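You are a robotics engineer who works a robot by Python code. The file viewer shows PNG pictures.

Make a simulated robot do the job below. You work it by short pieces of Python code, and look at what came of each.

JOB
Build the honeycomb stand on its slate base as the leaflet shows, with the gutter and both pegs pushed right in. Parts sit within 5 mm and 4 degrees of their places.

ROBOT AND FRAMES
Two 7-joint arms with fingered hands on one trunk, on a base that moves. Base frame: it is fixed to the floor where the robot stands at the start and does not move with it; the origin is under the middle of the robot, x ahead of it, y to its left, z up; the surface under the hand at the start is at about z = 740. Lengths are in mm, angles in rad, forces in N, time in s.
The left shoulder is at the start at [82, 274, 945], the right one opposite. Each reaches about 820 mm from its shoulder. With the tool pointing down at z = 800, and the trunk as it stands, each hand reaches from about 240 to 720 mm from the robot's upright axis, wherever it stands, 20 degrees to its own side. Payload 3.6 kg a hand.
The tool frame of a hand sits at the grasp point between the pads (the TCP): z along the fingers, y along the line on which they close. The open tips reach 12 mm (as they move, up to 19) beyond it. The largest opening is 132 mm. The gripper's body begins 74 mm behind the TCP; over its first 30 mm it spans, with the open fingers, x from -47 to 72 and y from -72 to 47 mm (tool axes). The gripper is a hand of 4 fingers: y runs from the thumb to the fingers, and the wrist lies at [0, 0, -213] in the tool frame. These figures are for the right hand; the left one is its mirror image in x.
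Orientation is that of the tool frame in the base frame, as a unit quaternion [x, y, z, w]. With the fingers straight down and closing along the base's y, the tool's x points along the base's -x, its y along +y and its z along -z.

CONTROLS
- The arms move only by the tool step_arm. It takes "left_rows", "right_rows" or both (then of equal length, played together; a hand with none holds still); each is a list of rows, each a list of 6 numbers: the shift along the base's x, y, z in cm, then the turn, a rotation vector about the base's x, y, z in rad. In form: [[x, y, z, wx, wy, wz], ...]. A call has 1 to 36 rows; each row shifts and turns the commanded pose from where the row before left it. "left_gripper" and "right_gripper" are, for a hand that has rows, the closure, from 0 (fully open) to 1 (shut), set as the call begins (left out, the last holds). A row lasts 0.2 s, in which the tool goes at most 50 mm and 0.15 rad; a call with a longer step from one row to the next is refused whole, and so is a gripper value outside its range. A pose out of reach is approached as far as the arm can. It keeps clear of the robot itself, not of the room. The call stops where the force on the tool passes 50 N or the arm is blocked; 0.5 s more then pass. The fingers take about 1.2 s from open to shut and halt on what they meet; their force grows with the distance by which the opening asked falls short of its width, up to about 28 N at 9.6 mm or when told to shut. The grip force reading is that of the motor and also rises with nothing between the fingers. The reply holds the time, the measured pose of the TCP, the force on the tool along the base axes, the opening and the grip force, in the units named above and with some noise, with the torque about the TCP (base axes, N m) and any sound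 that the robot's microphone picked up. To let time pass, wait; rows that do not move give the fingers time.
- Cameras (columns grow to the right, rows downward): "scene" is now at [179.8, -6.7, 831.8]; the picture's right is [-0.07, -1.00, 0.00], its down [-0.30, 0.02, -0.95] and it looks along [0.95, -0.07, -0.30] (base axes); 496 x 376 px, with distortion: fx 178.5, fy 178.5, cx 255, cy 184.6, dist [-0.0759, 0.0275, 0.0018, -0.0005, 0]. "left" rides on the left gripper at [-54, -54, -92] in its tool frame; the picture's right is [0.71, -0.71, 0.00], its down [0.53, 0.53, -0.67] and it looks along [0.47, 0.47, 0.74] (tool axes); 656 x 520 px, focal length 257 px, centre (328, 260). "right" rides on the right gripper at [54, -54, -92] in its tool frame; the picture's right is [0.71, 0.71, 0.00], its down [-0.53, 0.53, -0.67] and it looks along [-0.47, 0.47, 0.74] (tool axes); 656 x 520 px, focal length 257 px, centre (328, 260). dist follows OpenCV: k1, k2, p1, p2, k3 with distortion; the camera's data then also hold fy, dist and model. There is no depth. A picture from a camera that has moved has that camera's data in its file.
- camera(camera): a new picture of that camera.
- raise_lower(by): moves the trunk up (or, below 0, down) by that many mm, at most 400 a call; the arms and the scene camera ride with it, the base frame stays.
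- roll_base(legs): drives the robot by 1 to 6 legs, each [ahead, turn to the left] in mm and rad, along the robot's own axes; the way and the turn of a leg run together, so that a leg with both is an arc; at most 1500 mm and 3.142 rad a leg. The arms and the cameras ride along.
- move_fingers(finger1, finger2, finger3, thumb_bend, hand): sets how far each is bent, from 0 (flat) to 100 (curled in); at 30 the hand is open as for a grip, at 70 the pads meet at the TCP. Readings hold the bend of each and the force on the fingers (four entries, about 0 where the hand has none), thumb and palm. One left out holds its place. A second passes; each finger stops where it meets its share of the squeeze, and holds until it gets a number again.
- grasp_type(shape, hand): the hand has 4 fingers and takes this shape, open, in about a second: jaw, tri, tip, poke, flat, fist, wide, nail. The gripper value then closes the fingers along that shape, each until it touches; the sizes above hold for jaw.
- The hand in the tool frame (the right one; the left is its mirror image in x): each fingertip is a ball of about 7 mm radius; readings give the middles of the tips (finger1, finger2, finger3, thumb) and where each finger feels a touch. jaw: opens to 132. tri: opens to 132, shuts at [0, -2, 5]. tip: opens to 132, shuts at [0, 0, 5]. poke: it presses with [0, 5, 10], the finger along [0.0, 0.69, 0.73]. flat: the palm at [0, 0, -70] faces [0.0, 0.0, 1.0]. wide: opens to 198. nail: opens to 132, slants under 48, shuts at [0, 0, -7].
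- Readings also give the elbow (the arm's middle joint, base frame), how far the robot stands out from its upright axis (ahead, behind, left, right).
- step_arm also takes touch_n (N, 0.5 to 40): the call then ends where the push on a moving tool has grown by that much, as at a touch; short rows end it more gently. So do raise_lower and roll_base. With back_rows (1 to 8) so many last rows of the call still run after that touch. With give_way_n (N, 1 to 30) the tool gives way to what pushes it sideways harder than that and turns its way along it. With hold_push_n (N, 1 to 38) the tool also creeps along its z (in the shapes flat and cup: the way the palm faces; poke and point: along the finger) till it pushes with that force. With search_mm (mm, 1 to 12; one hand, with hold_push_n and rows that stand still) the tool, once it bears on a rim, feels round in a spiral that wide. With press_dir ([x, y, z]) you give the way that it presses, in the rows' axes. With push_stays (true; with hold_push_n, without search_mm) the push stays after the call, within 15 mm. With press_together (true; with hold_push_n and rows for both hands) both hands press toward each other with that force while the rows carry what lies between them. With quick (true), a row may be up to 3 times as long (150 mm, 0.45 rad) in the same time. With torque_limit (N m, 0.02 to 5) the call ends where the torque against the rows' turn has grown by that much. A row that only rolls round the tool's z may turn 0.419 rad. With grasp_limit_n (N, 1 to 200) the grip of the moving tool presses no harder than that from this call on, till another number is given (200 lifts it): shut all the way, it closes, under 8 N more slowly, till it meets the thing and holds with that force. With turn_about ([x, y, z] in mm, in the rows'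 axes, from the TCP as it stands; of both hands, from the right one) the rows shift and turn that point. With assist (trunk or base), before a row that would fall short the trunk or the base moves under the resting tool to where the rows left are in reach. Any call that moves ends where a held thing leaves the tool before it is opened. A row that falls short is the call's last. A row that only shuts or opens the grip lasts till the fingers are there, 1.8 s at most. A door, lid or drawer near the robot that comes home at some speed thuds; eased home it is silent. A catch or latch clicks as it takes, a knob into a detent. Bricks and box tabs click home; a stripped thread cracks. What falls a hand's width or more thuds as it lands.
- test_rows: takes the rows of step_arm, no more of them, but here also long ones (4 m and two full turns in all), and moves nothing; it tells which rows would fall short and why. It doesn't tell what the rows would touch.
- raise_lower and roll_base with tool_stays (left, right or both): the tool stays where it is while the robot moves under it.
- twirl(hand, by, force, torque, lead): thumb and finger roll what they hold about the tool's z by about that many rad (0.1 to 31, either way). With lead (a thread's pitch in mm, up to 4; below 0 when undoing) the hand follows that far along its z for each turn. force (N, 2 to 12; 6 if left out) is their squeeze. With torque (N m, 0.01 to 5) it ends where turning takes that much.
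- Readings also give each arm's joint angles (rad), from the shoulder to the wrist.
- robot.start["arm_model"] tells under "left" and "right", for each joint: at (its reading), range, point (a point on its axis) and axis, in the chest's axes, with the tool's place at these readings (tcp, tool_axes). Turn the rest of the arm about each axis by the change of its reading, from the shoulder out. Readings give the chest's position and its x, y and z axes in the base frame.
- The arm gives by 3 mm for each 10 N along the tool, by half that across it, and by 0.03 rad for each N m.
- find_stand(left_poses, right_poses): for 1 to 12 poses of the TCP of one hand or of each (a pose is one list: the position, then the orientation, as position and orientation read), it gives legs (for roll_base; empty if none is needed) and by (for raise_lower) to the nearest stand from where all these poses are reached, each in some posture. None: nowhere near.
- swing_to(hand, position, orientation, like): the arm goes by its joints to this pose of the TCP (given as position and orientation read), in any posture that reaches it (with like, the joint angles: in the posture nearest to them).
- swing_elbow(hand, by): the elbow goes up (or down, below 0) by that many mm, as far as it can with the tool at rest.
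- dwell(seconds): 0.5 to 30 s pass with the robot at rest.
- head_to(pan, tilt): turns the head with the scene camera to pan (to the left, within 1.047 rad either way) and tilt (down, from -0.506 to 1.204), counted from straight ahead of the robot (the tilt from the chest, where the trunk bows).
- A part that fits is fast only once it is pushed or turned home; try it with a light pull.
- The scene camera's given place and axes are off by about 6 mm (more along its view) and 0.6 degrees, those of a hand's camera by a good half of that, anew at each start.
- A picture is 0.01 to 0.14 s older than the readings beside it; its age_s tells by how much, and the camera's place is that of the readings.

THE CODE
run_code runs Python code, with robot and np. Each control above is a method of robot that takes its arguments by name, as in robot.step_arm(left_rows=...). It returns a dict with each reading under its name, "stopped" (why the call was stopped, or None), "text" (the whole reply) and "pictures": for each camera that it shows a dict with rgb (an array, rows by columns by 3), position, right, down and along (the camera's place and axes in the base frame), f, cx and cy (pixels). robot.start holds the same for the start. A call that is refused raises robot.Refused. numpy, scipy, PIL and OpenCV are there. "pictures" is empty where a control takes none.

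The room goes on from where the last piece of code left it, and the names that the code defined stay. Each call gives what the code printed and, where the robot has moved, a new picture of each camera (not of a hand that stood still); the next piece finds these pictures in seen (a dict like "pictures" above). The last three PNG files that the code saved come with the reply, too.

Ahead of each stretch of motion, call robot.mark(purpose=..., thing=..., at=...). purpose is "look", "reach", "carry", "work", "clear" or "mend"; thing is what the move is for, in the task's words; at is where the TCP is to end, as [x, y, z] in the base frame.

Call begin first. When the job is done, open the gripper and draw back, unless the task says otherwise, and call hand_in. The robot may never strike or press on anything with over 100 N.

Request:
begin()

```text
The code runs in /workdir/runs/start0.
time: 0.0
left_position: [319.8, 272.7, 1013.5]
left_orientation: [0.0, 1.0, 0.0, -0.002]
left_wrist_force: [-0.5, 0.1, -0.7]
left_wrist_torque: [0.04, -0.02, 0.02]
left_gripper_width: 132.0
left_finger_force: 0.1
left_shape: jaw
left_bend: [30.0, 30.0, 30.0, 30.0]
left_finger forces: [0.0, 0.1, 0.1, 0.0, 0.0, 0.1]
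left_fingertips: [[-73.2, 0.5, 4.7], [-0.2, 73.1, 5.0], [73.1, 0.4, 5.0], [-0.6, -73.5, 4.8]]
left_joint angles: [2.094, 1.45, -0.937, 2.026, -0.78, 2.011, -0.264]
left_elbow: [229.6, 512.2, 1083.9]
right_position: [472.7, -98.0, 1075.3]
right_orientation: [0.0, 1.0, 0.0, -0.002]
right_wrist_force: [0.1, -0.6, -0.7]
right_wrist_torque: [0.0, -0.01, 0.03]
right_gripper_width: 132.0
right_finger_force: 0.0
right_shape: jaw
right_bend: [30.0, 30.0, 30.0, 30.0]
right_finger forces: [0.0, 0.1, 0.0, 0.0, 0.0, 0.0]
right_fingertips: [[71.9, -0.2, 5.1], [-0.1, 72.4, 5.1], [-72.6, 0.8, 4.7], [0.3, -74.1, 5.5]]
right_joint angles: [2.405, 0.709, -1.353, 1.052, 2.143, -2.011, -0.562]
right_elbow: [316.0, -300.8, 1154.3]
trunk travel left (down, up): [-200.0, 476.0]
robot x, y, heading: [-3.4, -0.6, -0.003]
stands out: [554.0, 250.0, 578.0, 366.0]
chest position: [40.4, 0.1, 922.6]
chest axes: [[0.9819, 0.0, -0.1893], [0.0, 1.0, 0.0], [0.1893, 0.0, 0.9819]]
head pan, tilt: [-0.068, 0.302]
at 0 s; pictures: scene, right, left
```

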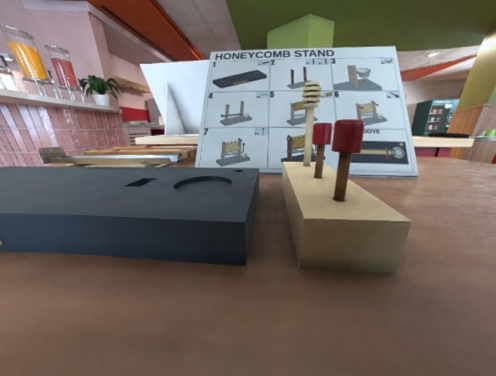

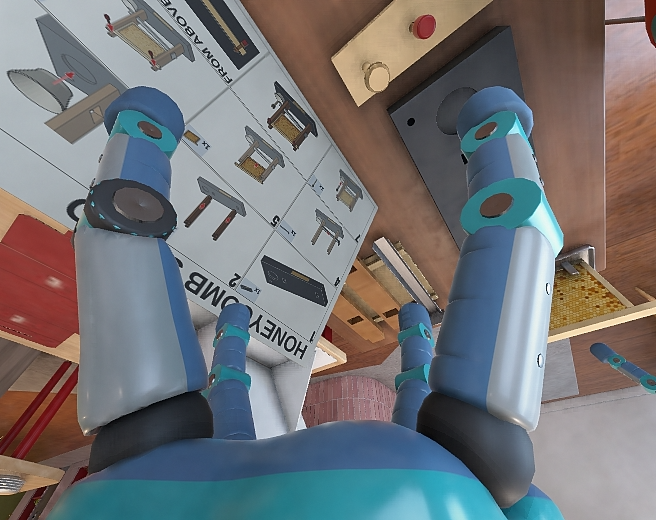

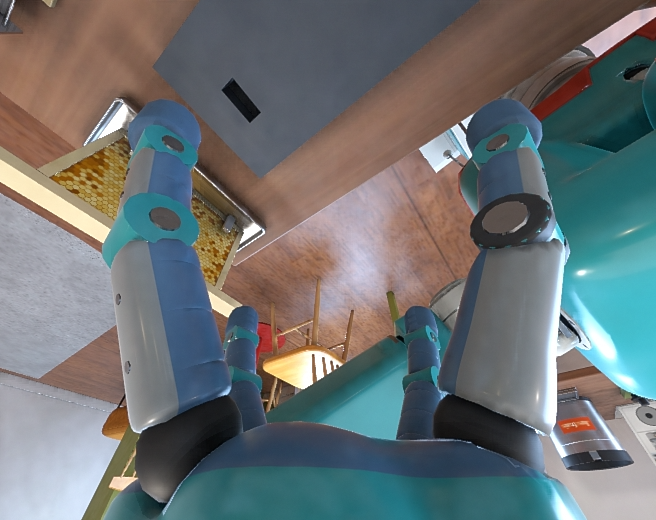

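```python
from PIL import Image
import cv2, json
print(robot.start.keys())
for k,v in robot.start['pictures'].items():
    print(k, {a:b for a,b in v.items() if a!='rgb'})
print(robot.start['arm_model'])
def save(p,name,s=2,box=None):
    im=Image.fromarray(p['rgb'] if isinstance(p,dict) else p)
    if box: im=im.crop(box)
    im=im.resize((int(im.width*s),int(im.height*s)),Image.LANCZOS); im.save(name)
P0=robot.start['pictures']
save(P0['scene'],'a.png',5,(180,30,440,200))
save(P0['right'],'b.png',2)
```

```text
dict_keys(['stopped', 'text', 'time', 'left_position', 'left_orientation', 'left_wrist_force', 'left_wrist_torque', 'left_gripper_width', 'left_finger_force', 'left_shape', 'left_bend', 'left_finger forces', 'left_fingertips', 'left_joint angles', 'left_elbow', 'right_position', 'right_orientation', 'right_wrist_force', 'right_wrist_torque', 'right_gripper_width', 'right_finger_force', 'right_shape', 'right_bend', 'right_finger forces', 'right_fingertips', 'right_joint angles', 'right_elbow', 'trunk travel left (down, up)', 'robot x, y, heading', 'stands out', 'chest position', 'chest axes', 'head pan, tilt', 'pictures', 'arm_model'])
scene {'position': array([179.8,  -6.7, 831.8]), 'right': array([-6.830e-02, -9.977e-01,  1.000e-04]), 'down': array([-0.2973,  0.0202, -0.9546]), 'along': array([ 0.9523, -0.0652, -0.298 ]), 'f': 178.5, 'cx': 255.0, 'cy': 184.6, 'fy': 178.5, 'dist': array([-0.0759,  0.0275,  0.0018, -0.0005,  0.    ]), 'model': 'radial', 'age_s': 0.035}
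right {'position': array([ 420.8, -150.8, 1166.9]), 'right': array([-0.707 ,  0.7072,  0.0012]), 'down': array([0.5265, 0.5253, 0.6685]), 'along': array([ 0.4721,  0.4733, -0.7437]), 'f': 256.7, 'cx': 328.0, 'cy': 260.0, 'age_s': 0.025}
left {'position': array([ 373.3,  217.5, 1105.8]), 'right': array([-7.066e-01, -7.076e-01,  7.000e-04]), 'down': array([-0.5253,  0.5252,  0.6695]), 'along': array([-0.474 ,  0.4727, -0.7428]), 'f': 256.7, 'cx': 328.0, 'cy': 260.0, 'age_s': 0.041}
{'left': {'at': [2.09352, 1.44967, -0.93811, 2.02598, -0.78086, 2.01114, -0.26424], 'range': [[-1.15192, 2.96706], [-0.40143, 2.56563], [-2.56563, 2.56563], [0.03491, 2.51327], [-2.86234, 2.86234], [-2.00713, 2.00713], [-3.00197, 3.00197]], 'point': [[18.8, 214.5, 1.4], [36.2, 273.7, 30.2], [69.3, 349.6, 73.7], [156.5, 510.1, 196.9], [184.1, 443.5, 261.4], [213.8, 272.5, 352.1], [224.2, 272.5, 298.1]], 'axis': [[0.0003, -0.9553, -0.2956], [-0.5001, -0.2561, 0.8272], [-0.3537, -0.8116, -0.4651], [0.8707, -0.1041, -0.4806], [-0.1514, 0.8731, -0.4634], [0.9478, 0.2613, 0.1827], [-0.1893, 0.0001, 0.9819]], 'slides': [False, False, False, False, False, False, False], 'tcp': [254.1, 272.5, 143.1], 'tool_axes': [[-0.9819, -0.0001, -0.1893], [-0.0001, 1.0, -0.0002], [0.1893, -0.0001, -0.9819]]}, 'right': {'at': [2.40524, 0.7093, -1.35315, 1.05208, 2.14361, -2.01114, -0.56217], 'range': [[-1.15192, 2.96706], [-0.40143, 2.56563], [-2.56563, 2.56563], [0.03491, 2.51327], [-2.86234, 2.86234], [-2.00713, 2.00713], [-3.00197, 3.00197]], 'point': [[18.8, -214.6, 1.3], [32.3, -272.3, 34.8], [89.9, -289.1, 106.6], [227.2, -299.6, 278.6], [277.6, -247.8, 342.9], [354.5, -97.9, 442.7], [364.9, -97.9, 388.7]], 'axis': [[-0.0003, -0.9554, 0.2955], [0.7415, -0.1985, -0.6409], [0.6154, -0.1794, 0.7675], [-0.7817, -0.0142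, 0.6235], [0.3927, 0.7654, 0.5098], [0.8308, -0.533, 0.1602], [0.1893, 0.0, -0.9819]], 'slides': [False, False, False, False, False, False, False], 'tcp': [394.8, -97.9, 233.7], 'tool_axes': [[-0.9819, 0.0, -0.1893], [0.0, 1.0, 0.0], [0.1893, 0.0, -0.9819]]}}
at 0 s; pictures: a.png, b.png
```

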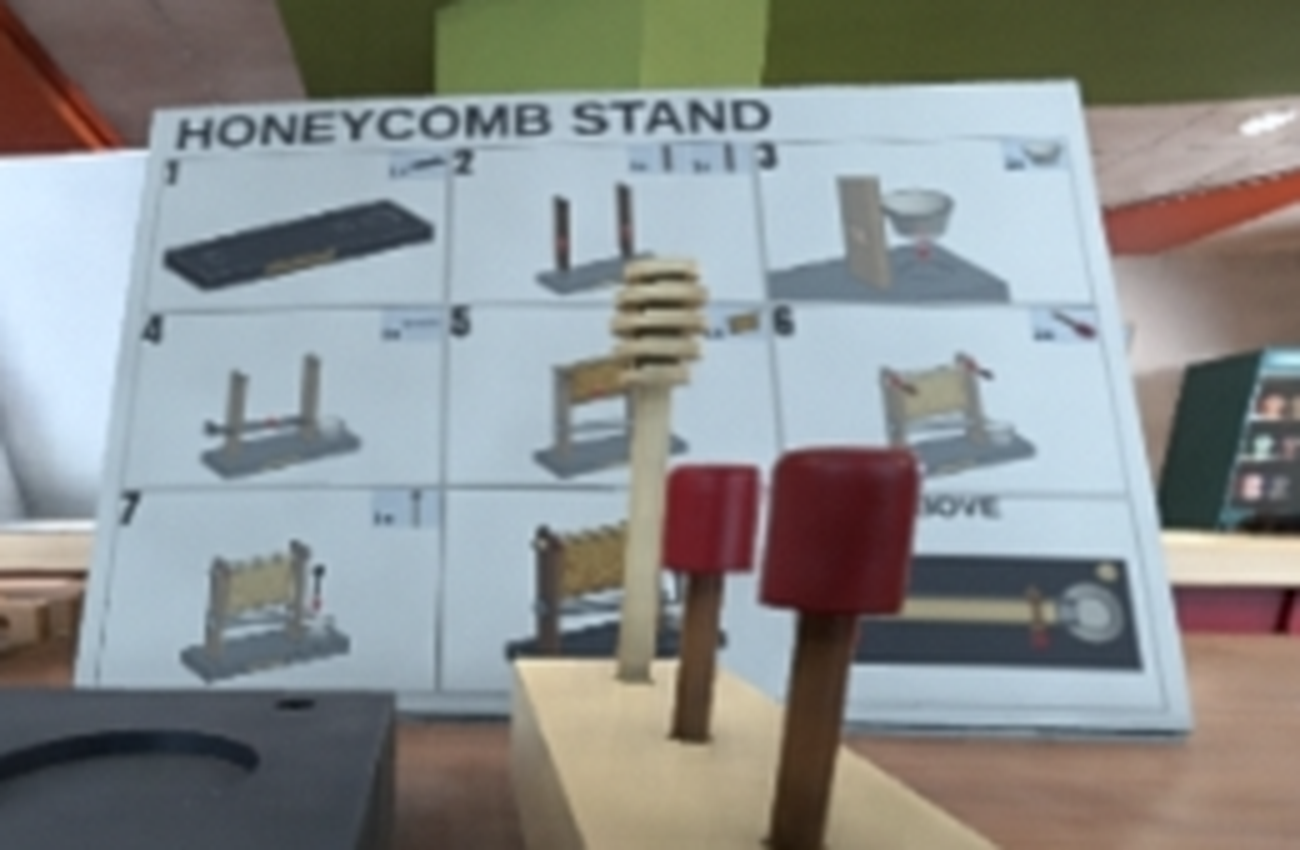

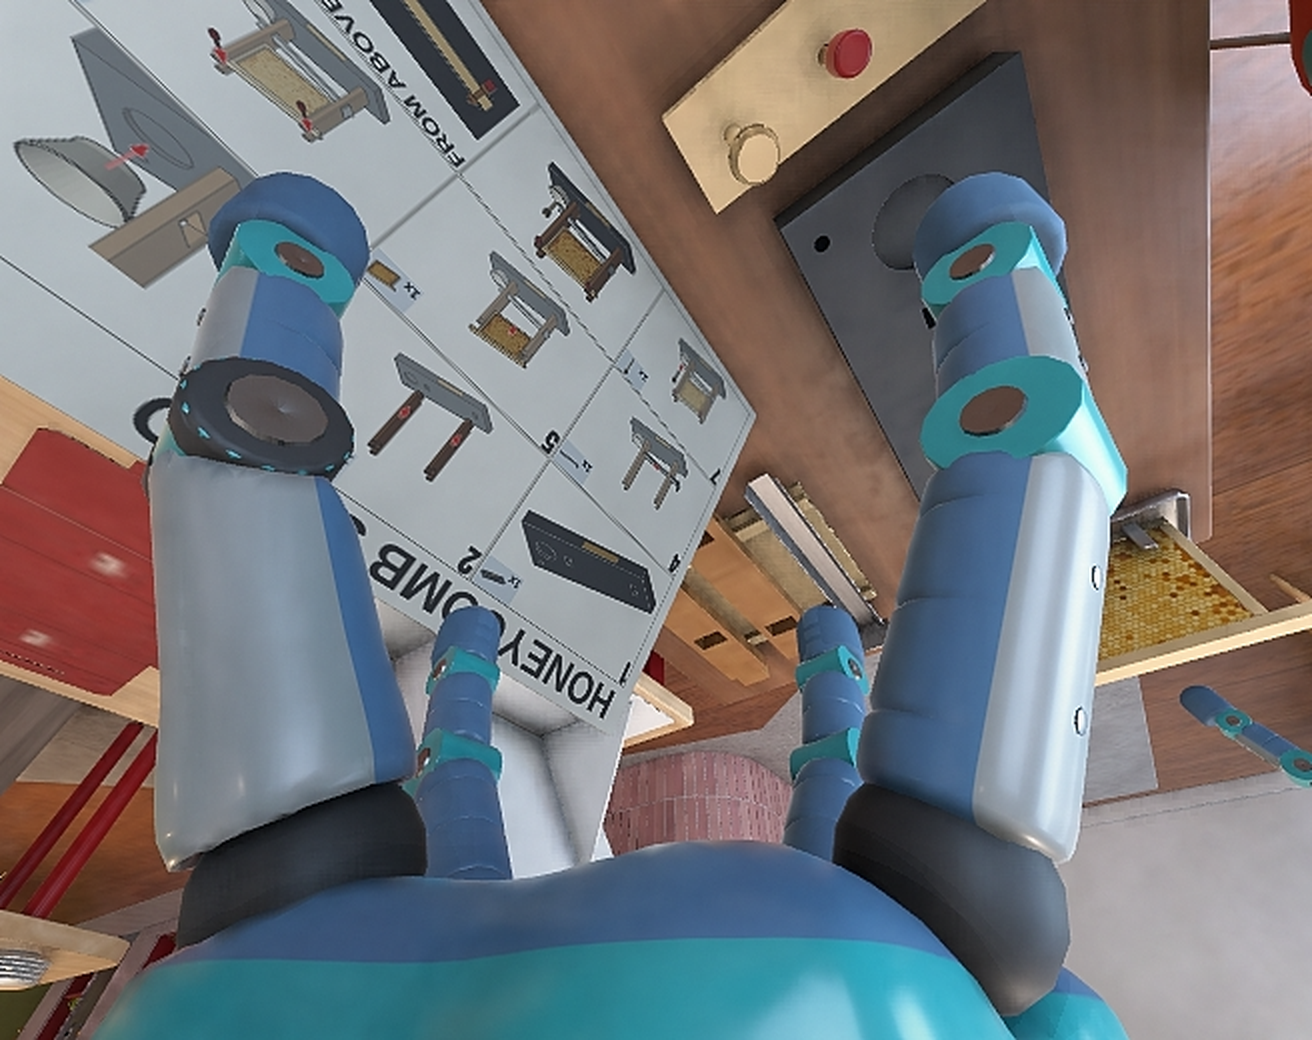

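```python
from scipy.spatial.transform import Rotation as Rot
def Kof(p): return np.array([[p['f'],0,p['cx']],[0,p.get('fy',p['f']),p['cy']],[0,0,1.]])
def Rof(p): return np.array([p['right'],p['down'],p['along']],float)
def ray(p,u,v):
    d=p.get('dist',None)
    if d is not None:
        x=cv2.undistortPointsIter(np.array([[[u,v]]],float),Kof(p),np.array(d,float),None,None,(3,100,1e-9))[0,0]
    else: x=np.array([(u-p['cx'])/p['f'],(v-p['cy'])/p['f']])
    r=Rof(p).T@np.array([x[0],x[1],1]); return r/np.linalg.norm(r)
def onz(p,u,v,z):
    r=ray(p,u,v); c=np.array(p['position']); return c+r*(z-c[2])/r[2]
def proj(p,X):
    X=np.atleast_2d(np.array(X,float)); q=(X-p['position'])@Rof(p).T
    x=q[:,0]/q[:,2]; y=q[:,1]/q[:,2]
    d=p.get('dist',None)
    if d is not None:
        r2=x*x+y*y; k=1+d[0]*r2+d[1]*r2*r2+d[4]*r2**3
        x,y=x*k+2*d[2]*x*y+d[3]*(r2+2*x*x), y*k+d[2]*(r2+2*y*y)+2*d[3]*x*y
    o=np.c_[p['cx']+p['f']*x,p['cy']+p.get('fy',p['f'])*y]; o[q[:,2]<=0]=-1e4
    return o
def tri(*obs):
    A=np.zeros((3,3));b=np.zeros(3)
    for p,u,v in obs:
        r=ray(p,u,v);M=np.eye(3)-np.outer(r,r);A+=M;b+=M@p['position']
    X=np.linalg.solve(A,b)
    return X,[np.round(proj(p,X)[0]-[u,v],1) for p,u,v in obs]
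np.set_printoptions(precision=2,suppress=True,linewidth=160)
print('base corners', tri((P0['scene'],260,168.5),(P0['right'],388,110)), tri((P0['scene'],247,222),(P0['right'],508,26)))
robot.mark(purpose='look',thing='the parts and the leaflet',at=[320,273,1263])
r=robot.raise_lower(by=250)
r=robot.head_to(pan=0.25,tilt=0.75)
print(r['text'])
```

```text
base corners (array([421.06, -33.56, 778.42]), [array([2.4, 0.7]), array([1.3, 2.5])]) (array([275.97,  -9.05, 777.87]), [array([1. , 0.3]), array([0.2, 0.6])])
time: 4.9
left_position: [318.7, 273.8, 1261.7]
left_orientation: [0.0, 1.0, 0.0, 0.002]
left_wrist_force: [-0.8, 0.6, -0.6]
left_wrist_torque: [0.0, 0.01, 0.02]
left_gripper_width: 132.0
left_finger_force: 0.1
left_shape: jaw
left_bend: [30.0, 30.0, 30.0, 30.0]
left_finger forces: [0.0, 0.0, 0.0, 0.0, 0.1, 0.0]
left_fingertips: [[-73.2, 0.5, 4.7], [-0.2, 73.1, 5.0], [73.1, 0.4, 5.0], [-0.6, -73.5, 4.8]]
left_joint angles: [1.883, 1.354, -0.955, 1.93, -0.881, 2.009, -0.353]
left_elbow: [208.5, 506.5, 1335.7]
right_position: [473.4, -96.2, 1325.0]
right_orientation: [-0.001, 1.0, 0.0, 0.002]
right_wrist_force: [0.2, -0.1, 0.3]
right_wrist_torque: [0.02, 0.02, 0.05]
right_gripper_width: 132.0
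right_finger_force: 0.1
right_shape: jaw
right_bend: [30.0, 30.0, 30.0, 30.0]
right_finger forces: [0.1, 0.0, 0.0, 0.0, 0.1, 0.1]
right_fingertips: [[71.9, -0.2, 5.1], [-0.1, 72.4, 5.1], [-72.6, 0.8, 4.7], [0.3, -74.1, 5.5]]
right_joint angles: [2.246, 0.574, -1.417, 0.822, 2.117, -2.011, -0.735]
right_elbow: [284.2, -270.4, 1398.8]
trunk travel left (down, up): [-450.0, 226.0]
robot x, y, heading: [-3.4, -0.6, -0.003]
stands out: [554.0, 250.0, 570.0, 347.0]
chest position: [6.2, 1.2, 1171.6]
chest axes: [[0.9998, 0.0, -0.0221], [0.0, 1.0, 0.0], [0.0221, 0.0, 0.9998]]
head pan, tilt: [0.25, 0.749]
at 5 s; pictures: scene, right, left
```

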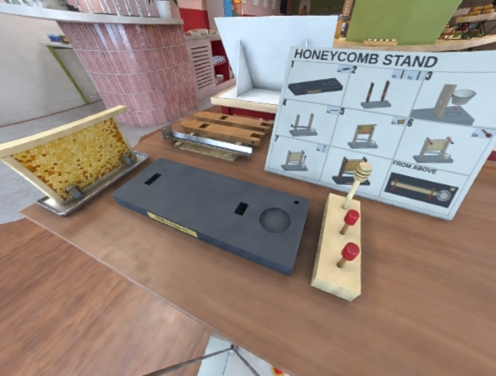

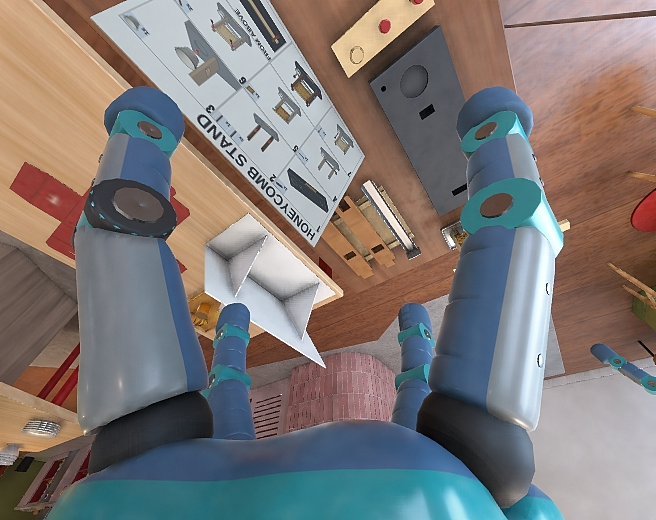

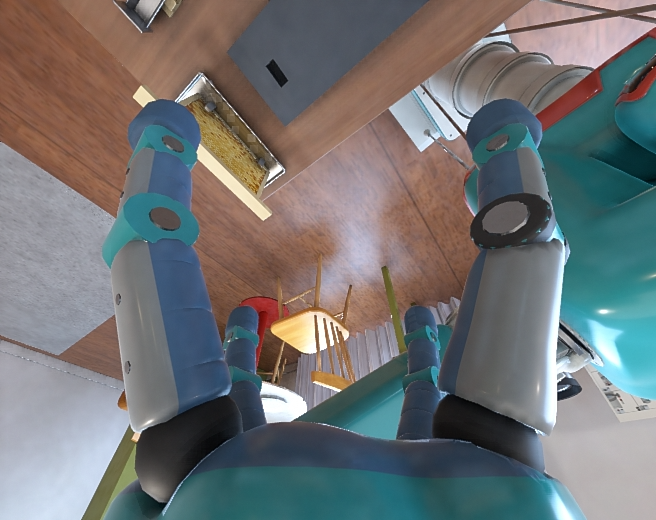

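```python
P1=dict(seen)
for k,v in P1.items(): print(k, {a:b for a,b in v.items() if a!='rgb'})
save(P1['scene'],'a.png',3)
save(P1['right'],'b.png',6,(310,150,470,300))
robot.mark(purpose='look',thing='the bowl',at=[473,-96,1325])
r=robot.head_to(pan=-0.5,tilt=0.75)
```

```text
scene {'position': array([ 161.1,   21.5, 1048. ]), 'right': array([ 0.25, -0.97, -0.  ]), 'down': array([-0.66, -0.17, -0.73]), 'along': array([ 0.71,  0.18, -0.68]), 'f': 178.5, 'cx': 255.0, 'cy': 184.6, 'fy': 178.5, 'dist': array([-0.08,  0.03,  0.  , -0.  ,  0.  ]), 'model': 'radial', 'age_s': 0.024}
right {'position': array([ 419.1, -151.2, 1417. ]), 'right': array([-0.71,  0.71, -0.  ]), 'down': array([0.52, 0.53, 0.67]), 'along': array([ 0.48,  0.47, -0.74]), 'f': 256.7, 'cx': 328.0, 'cy': 260.0, 'age_s': 0.048}
left {'position': array([ 372. ,  218.7, 1353.8]), 'right': array([-0.71, -0.71, -0.  ]), 'down': array([-0.53,  0.53,  0.67]), 'along': array([-0.47,  0.47, -0.75]), 'f': 256.7, 'cx': 328.0, 'cy': 260.0, 'age_s': 0.031}
at 6 s; pictures: scene, a.png, b.png
```

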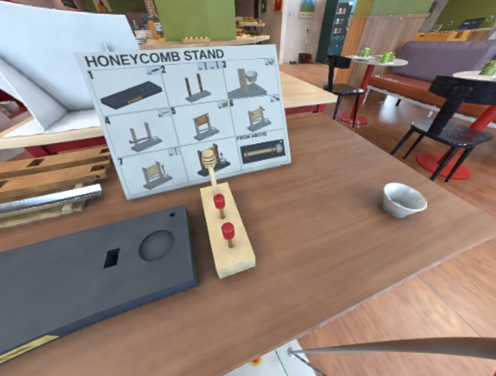

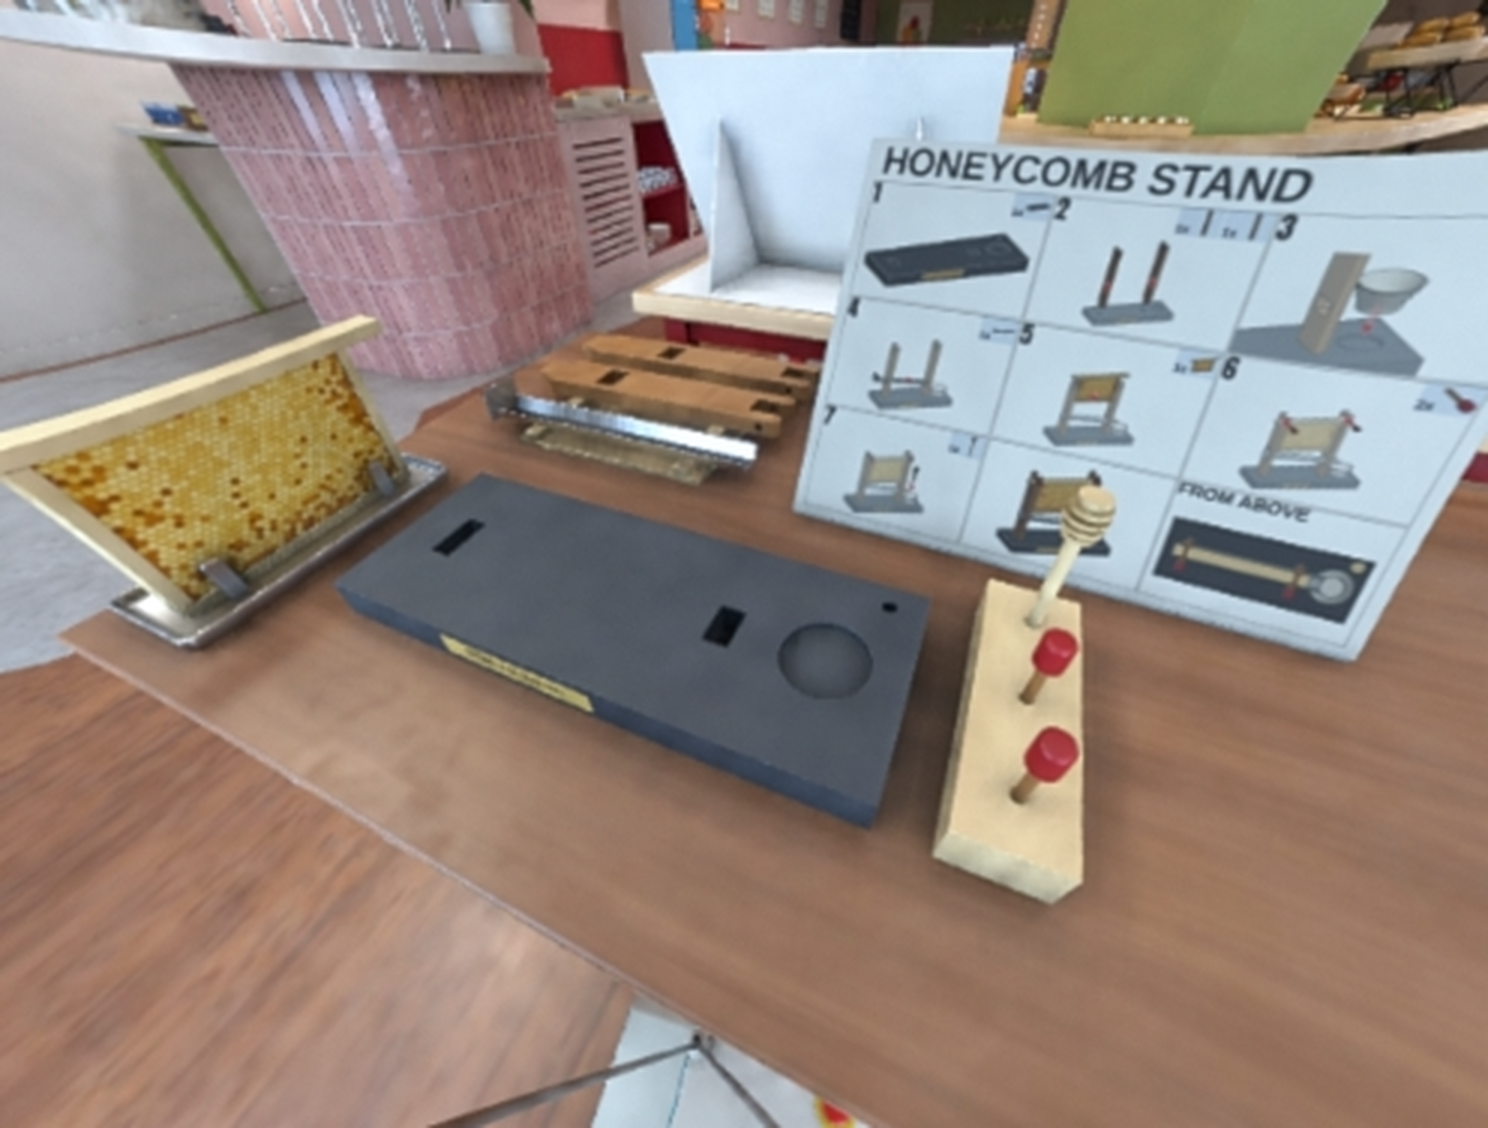

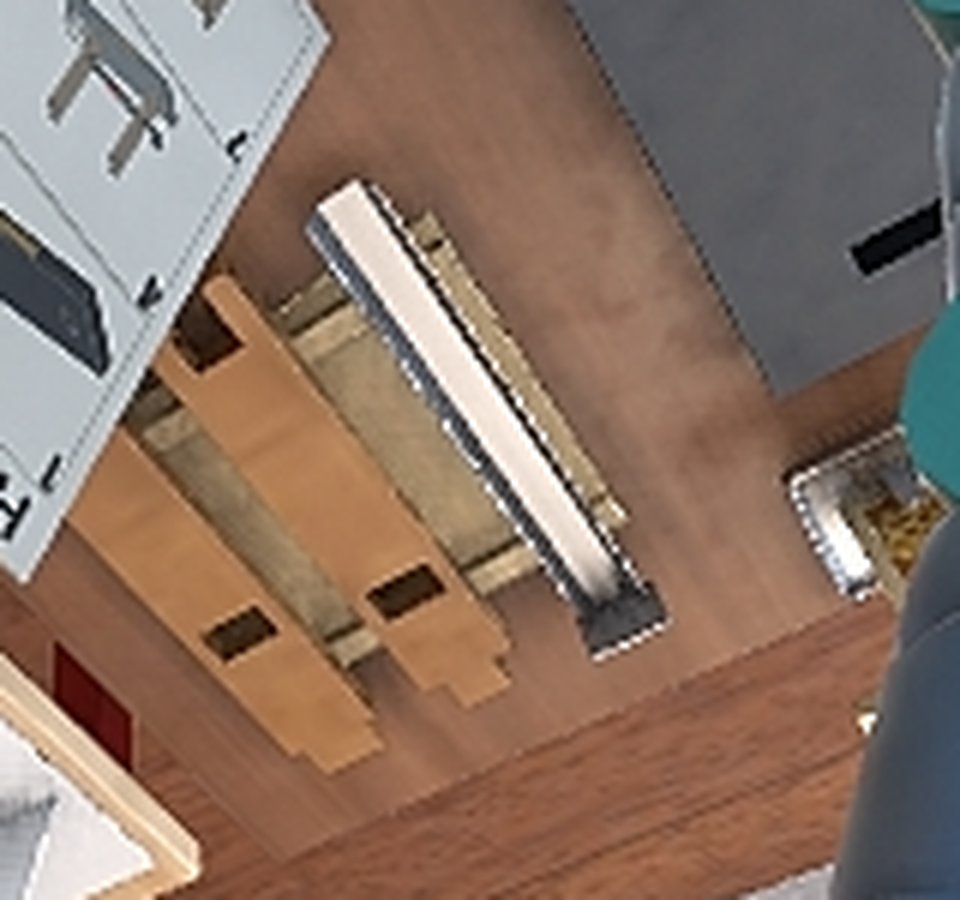

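```python
P2=dict(seen)
def plane_view(p,O,ex,ey,W,H,s):
    # image x along ex, image y along ey (mm), s px per mm
    u,v=np.meshgrid(np.arange(int(W*s))/s,np.arange(int(H*s))/s)
    X=np.array(O)[None]+u.reshape(-1,1)*np.array(ex)+v.reshape(-1,1)*np.array(ey)
    q=proj(p,X).astype(np.float32)
    return cv2.remap(p['rgb'],q[:,0].reshape(u.shape),q[:,1].reshape(u.shape),cv2.INTER_CUBIC)
def ortho(p,z,x0,x1,y0,y1,s=2,grid=50,name=None):
    im=plane_view(p,[x1,y1,z],[0,-1,0],[-1,0,0],y1-y0,x1-x0,s).copy()
    if grid:
        ov=im.copy()
        for x in range(int(np.ceil(x0/grid))*grid,int(x1)+1,grid):
            v=int(round((x1-x)*s)); cv2.line(ov,(0,v),(im.shape[1],v),(0,255,255),1)
        for y in range(int(np.ceil(y0/grid))*grid,int(y1)+1,grid):
            u=int(round((y1-y)*s)); cv2.line(ov,(u,0),(u,im.shape[0]),(0,255,255),1)
        im=cv2.addWeighted(im,0.7,ov,0.3,0)
        for x in range(int(np.ceil(x0/grid))*grid,int(x1)+1,grid):
            cv2.putText(im,str(x),(2,int((x1-x)*s)-2),0,0.45,(255,255,0),1)
        for y in range(int(np.ceil(y0/grid))*grid,int(y1)+1,grid):
            cv2.putText(im,str(y),(int((y1-y)*s)+2,12),0,0.45,(255,255,0),1)
    if name: Image.fromarray(im).save(name)
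    return im
# leaflet corners
BL=tri((P1['scene'],265,170),(P1['right'],365,156),(P0['right'],377.5,207),(P2['scene'],126,199));print(BL)
TL=tri((P1['scene'],291.5,46.5),(P1['right'],314,247),(P0['scene'],211,52),(P2['scene'],73,53));print(TL)
TR=tri((P0['scene'],395.5,46),(P2['scene'],275,44),(P1['right'],94,14));print(TR)
BR=tri((P0['scene'],418,177),(P2['scene'],292,163),(P1['scene'],452,220));print(BR)
ex=TR[0]-TL[0];W=np.linalg.norm(ex);ex/=W;ey=BL[0]-TL[0];H=np.linalg.norm(ey);ey/=H
print(W,H,ex,ey)
LF=(TL[0],ex,ey,W,H)
Image.fromarray(plane_view(P0['right'],TL[0],ex,ey,W,H,3.5)).save('a.png')
ortho(P1['scene'],778,150,850,-150,650,1.6,name='b.png')
ortho(P1['right'],778,150,850,-150,650,1.6,name='c.png')
```

```text
(array([526.11,  85.63, 755.44]), [array([0.6, 0.3]), array([0.2, 1.1]), array([1.1, 0.6]), array([1.5, 0.1])])
(array([ 673.24,   63.97, 1012.45]), [array([0.2, 0.2]), array([1.5, 1. ]), array([0.6, 0.6]), array([ 1.1, -0.2])])
(array([ 601.46, -346.1 , 1014.43]), [array([ 0.7, -0.8]), array([1.2, 0.4]), array([2.6, 4.9])])
(array([ 464.07, -329.1 ,  751.53]), [array([-0.3,  0.1]), array([-0.7, -0.6]), array([1.1, 1.2])])
416.31399321807874 296.9424560363016 [-0.17 -0.99  0.  ] [-0.5   0.07 -0.87]
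at 6 s; pictures: a.png, b.png, c.png
```

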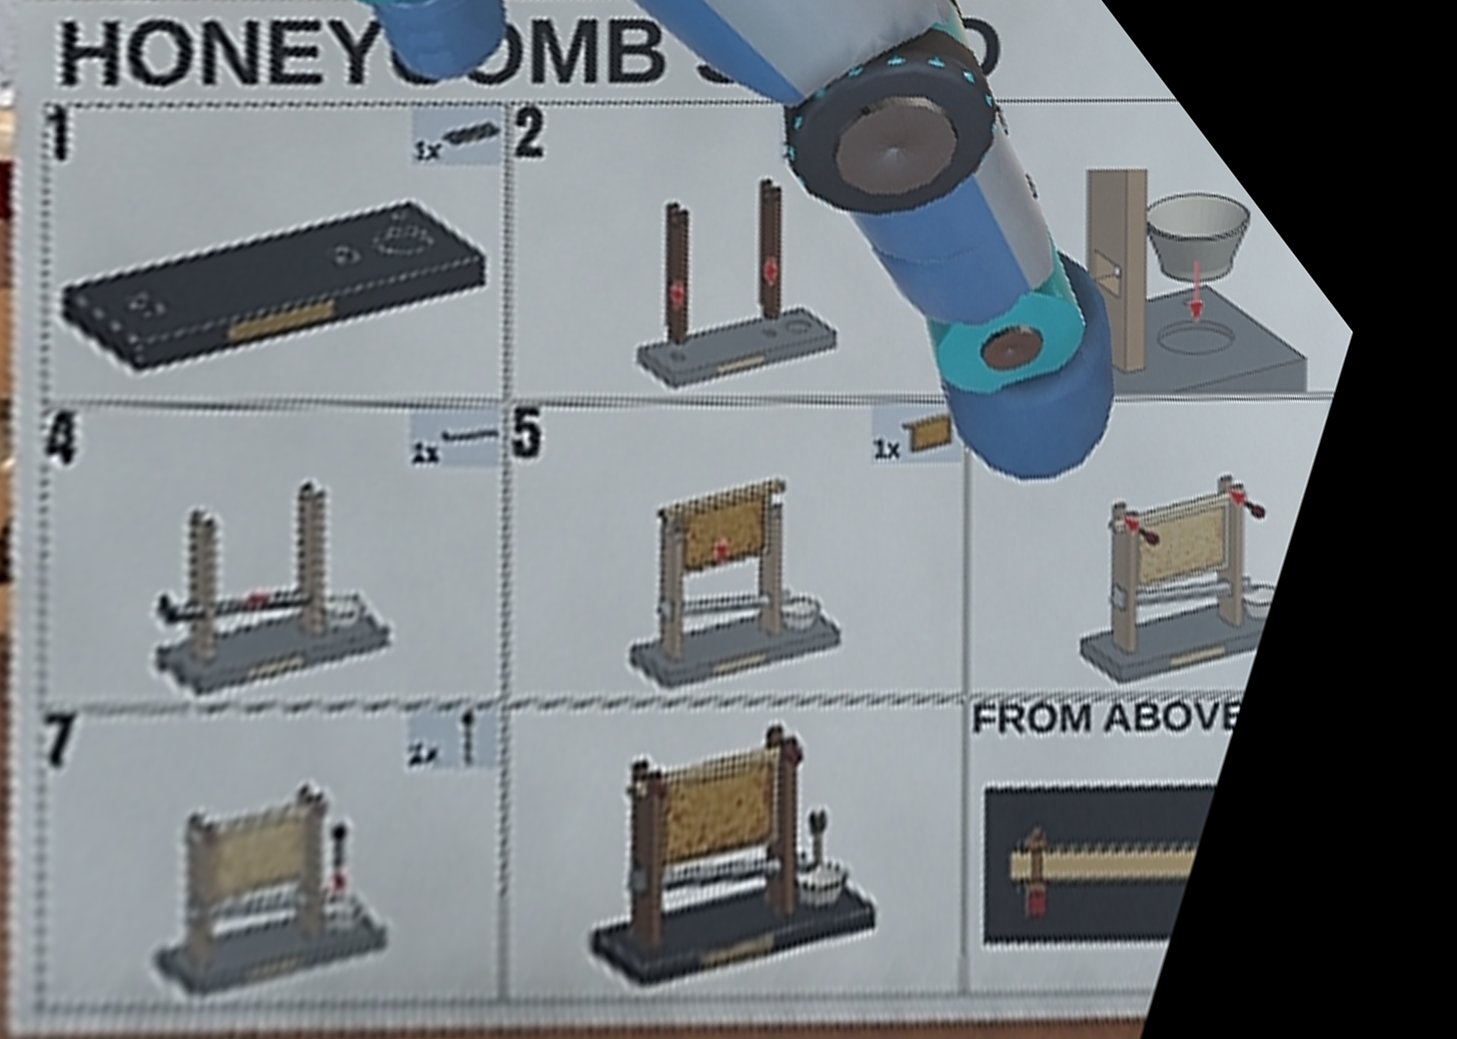

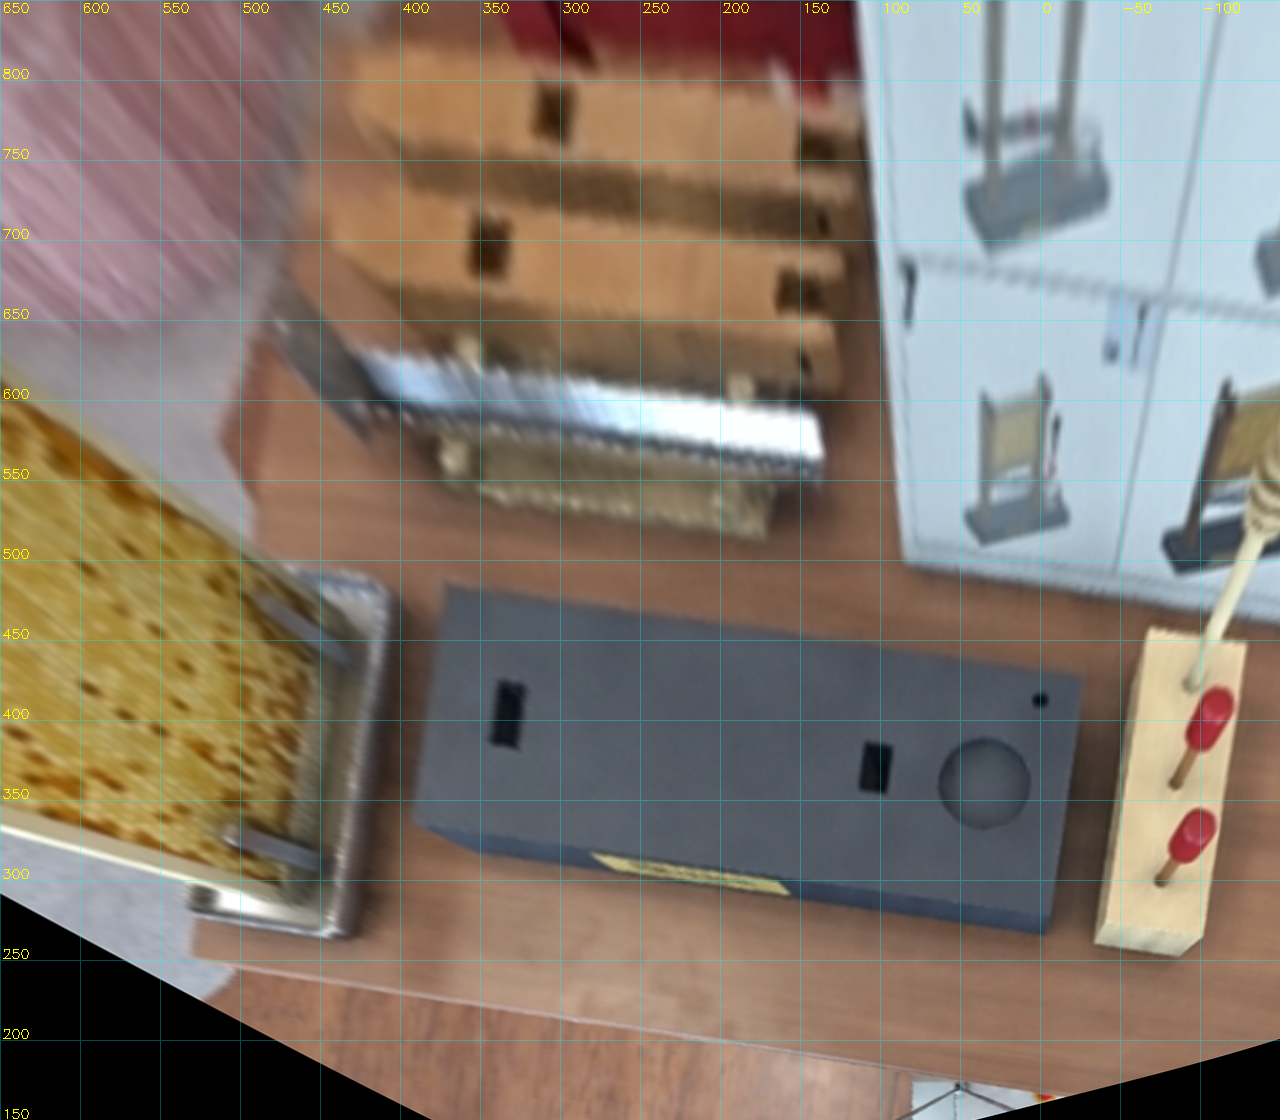

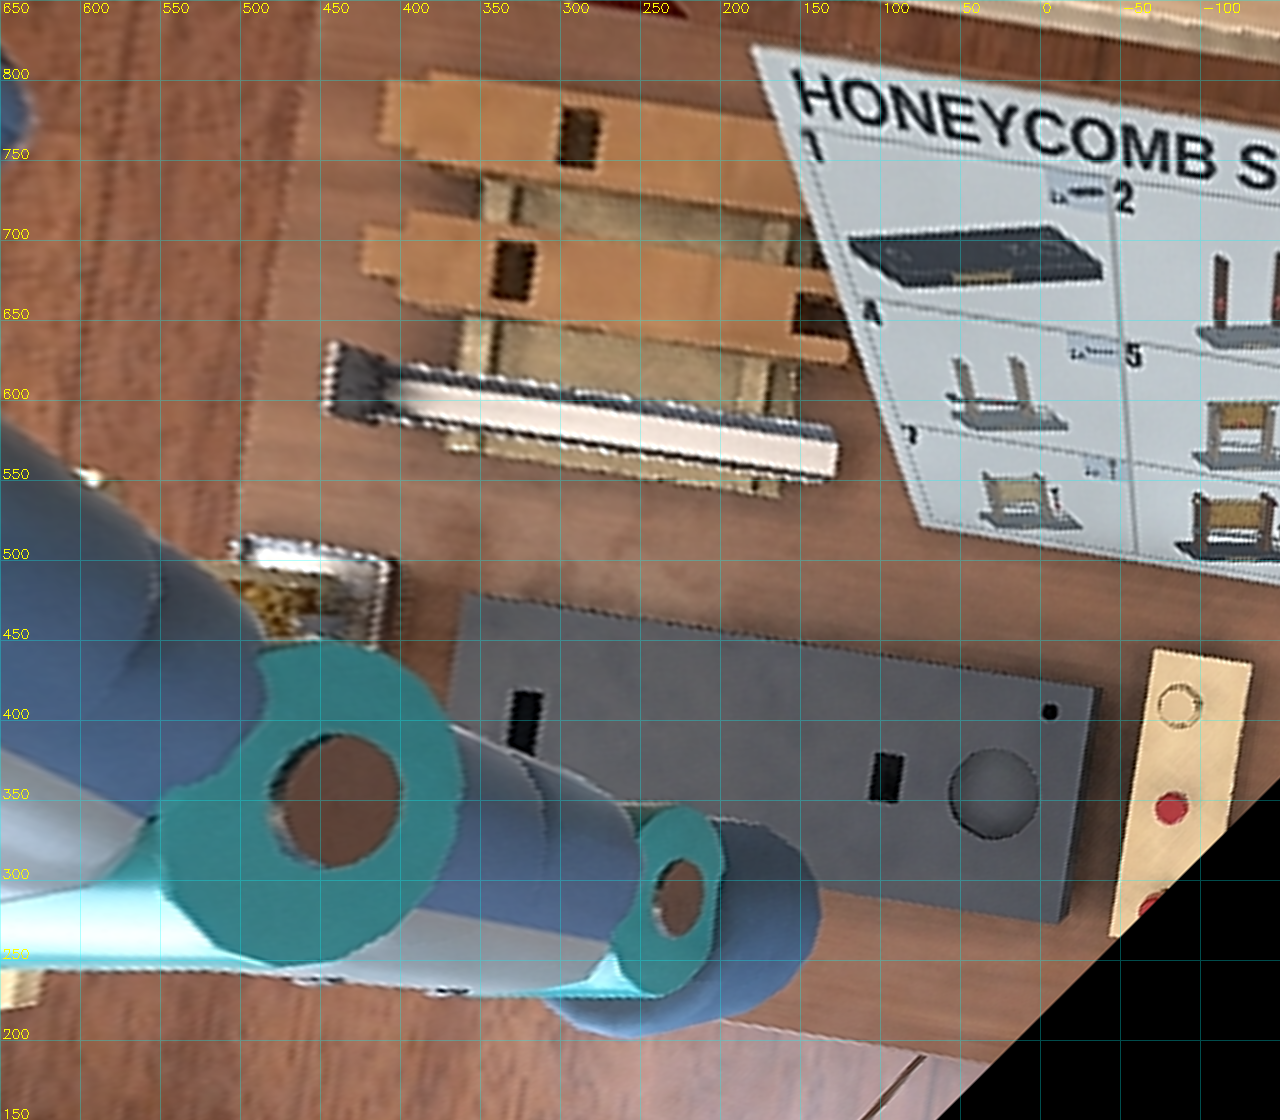

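```python
def zoom(p,box,s,name,marks=None,step=10):
    im=Image.fromarray(p['rgb'] if isinstance(p,dict) else p).crop(box)
    im=np.array(im.resize((im.width*s,im.height*s),Image.BICUBIC)).copy()
    for u in range((box[0]+step-1)//step*step,box[2],step):
        x=int((u-box[0]+0.5)*s); cv2.line(im,(x,0),(x,8),(255,255,0),1); cv2.putText(im,str(u),(x-12,20),0,0.4,(255,255,0),1)
        for v in range((box[1]+step-1)//step*step,box[3],step):
            cv2.circle(im,(x,int((v-box[1]+0.5)*s)),1,(0,255,255),-1)
    for v in range((box[1]+step-1)//step*step,box[3],step):
        y=int((v-box[1]+0.5)*s); cv2.line(im,(0,y),(8,y),(255,255,0),1); cv2.putText(im,str(v),(10,y+4),0,0.4,(255,255,0),1)
    if marks is not None:
        for seg in marks:
            q=proj(p,seg); q=(q-np.array(box[:2])+0.5)*s
            if len(q)==1: cv2.circle(im,tuple(np.round(q[0]).astype(int)),4,(255,0,255),1)
            else: cv2.polylines(im,[np.round(q*4).astype(np.int32)],False,(0,255,0),1,cv2.LINE_AA,2)
    Image.fromarray(im).save(name)
zoom(P1['left'],(100,0,320,240),5,'a.png')
zoom(P0['left'],(0,60,300,340),4,'b.png',step=20)
zoom(P1['scene'],(0,90,290,240),5,'c.png')
```

```text
at 6 s; pictures: a.png, b.png, c.png
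```

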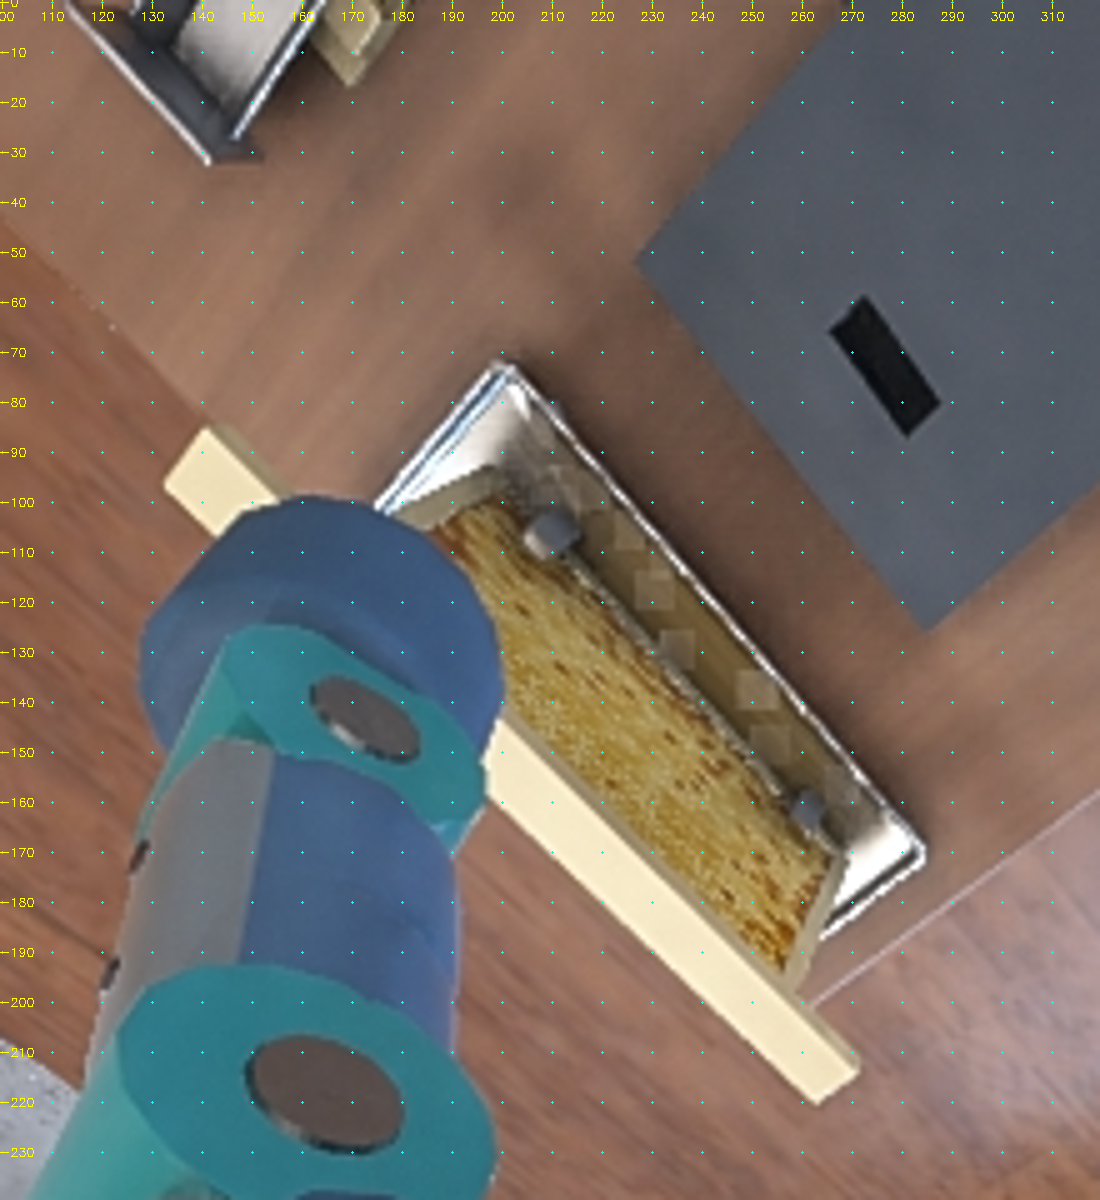

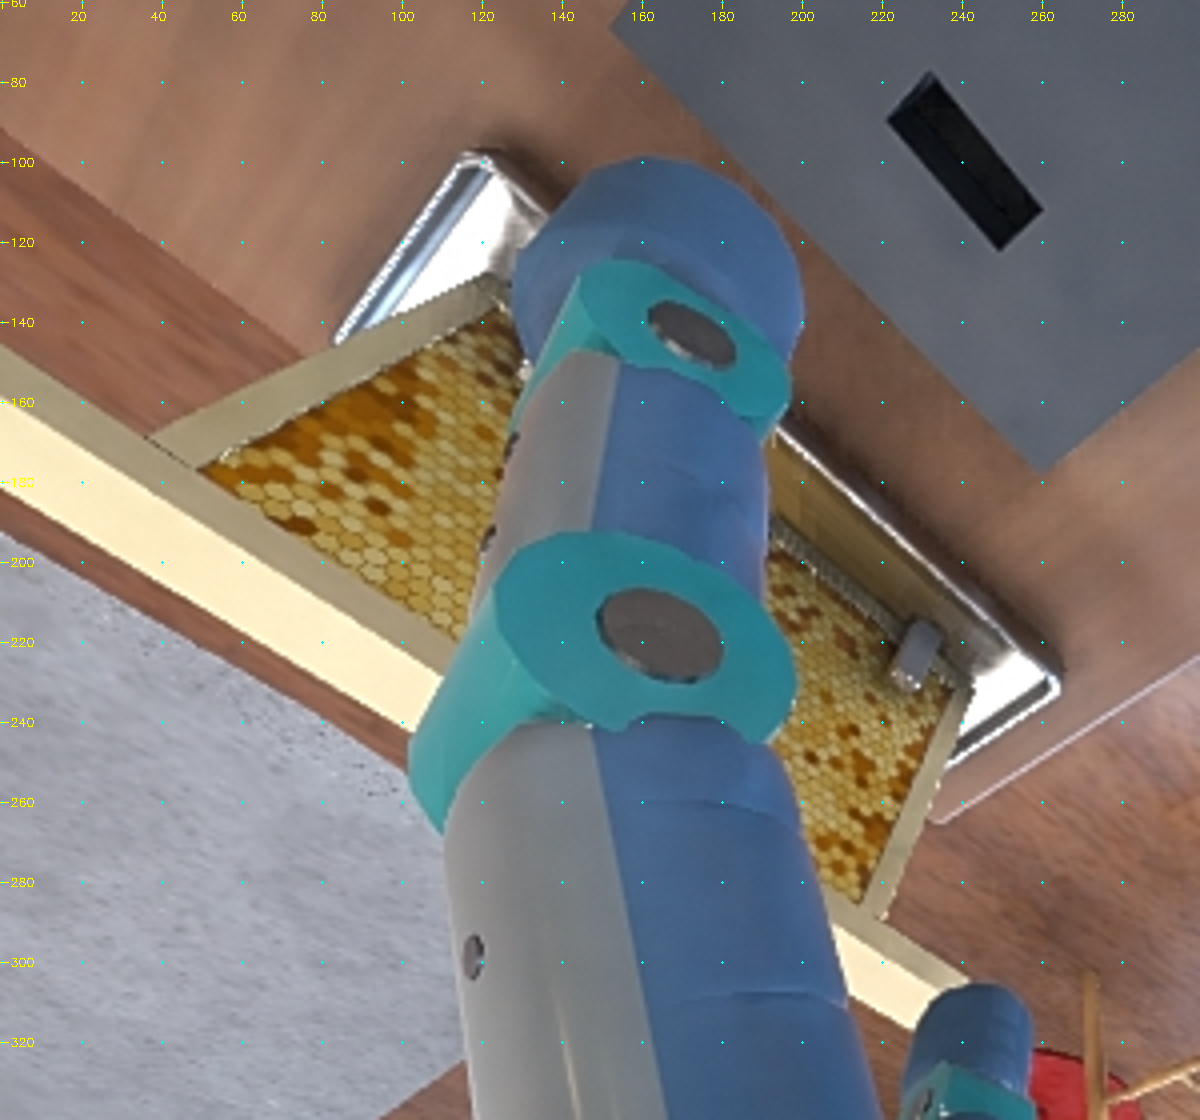

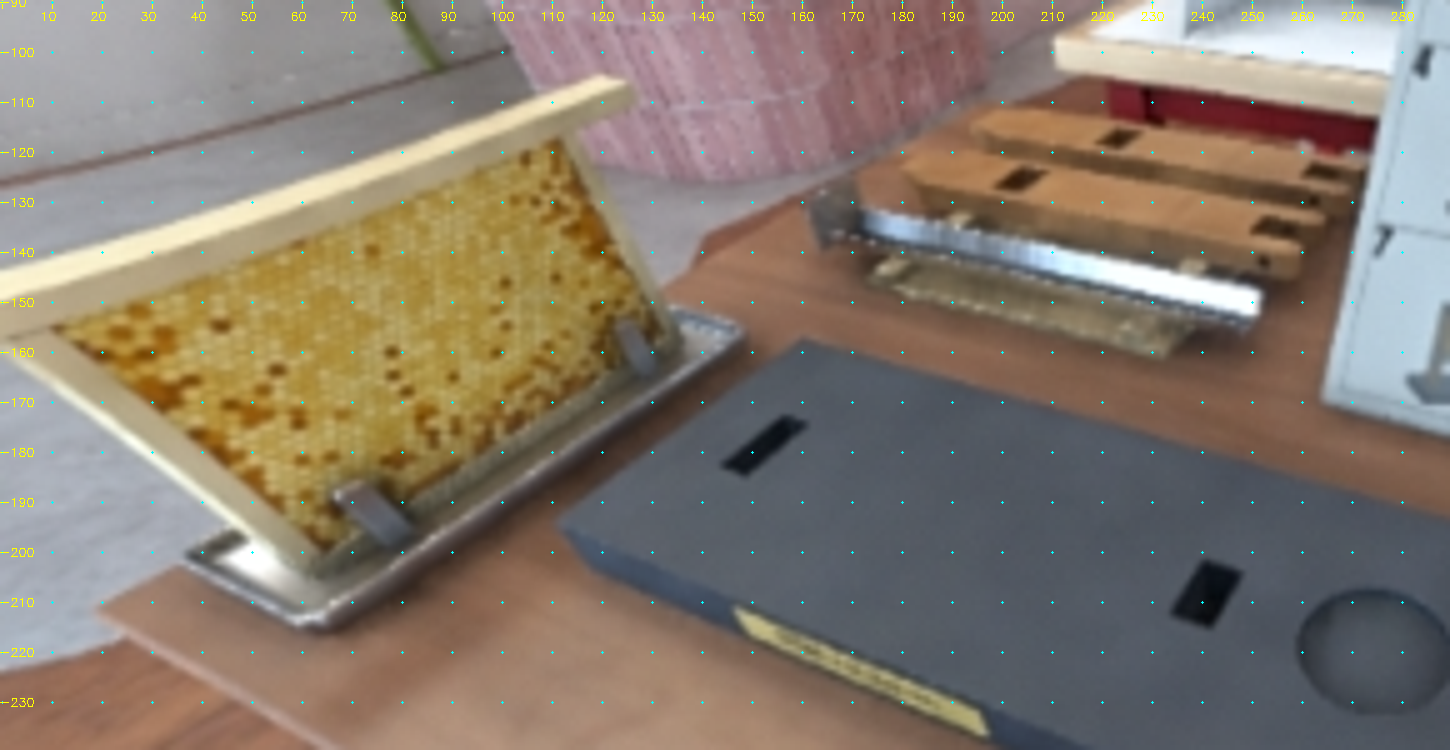

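```python
zoom(P1['right'],(320,0,480,230),6,'a.png')
zoom(P1['scene'],(220,150,390,310),7,'b.png')
zoom(P2['scene'],(80,140,270,310),7,'c.png')
```

```text
at 6 s; pictures: a.png, b.png, c.png
```

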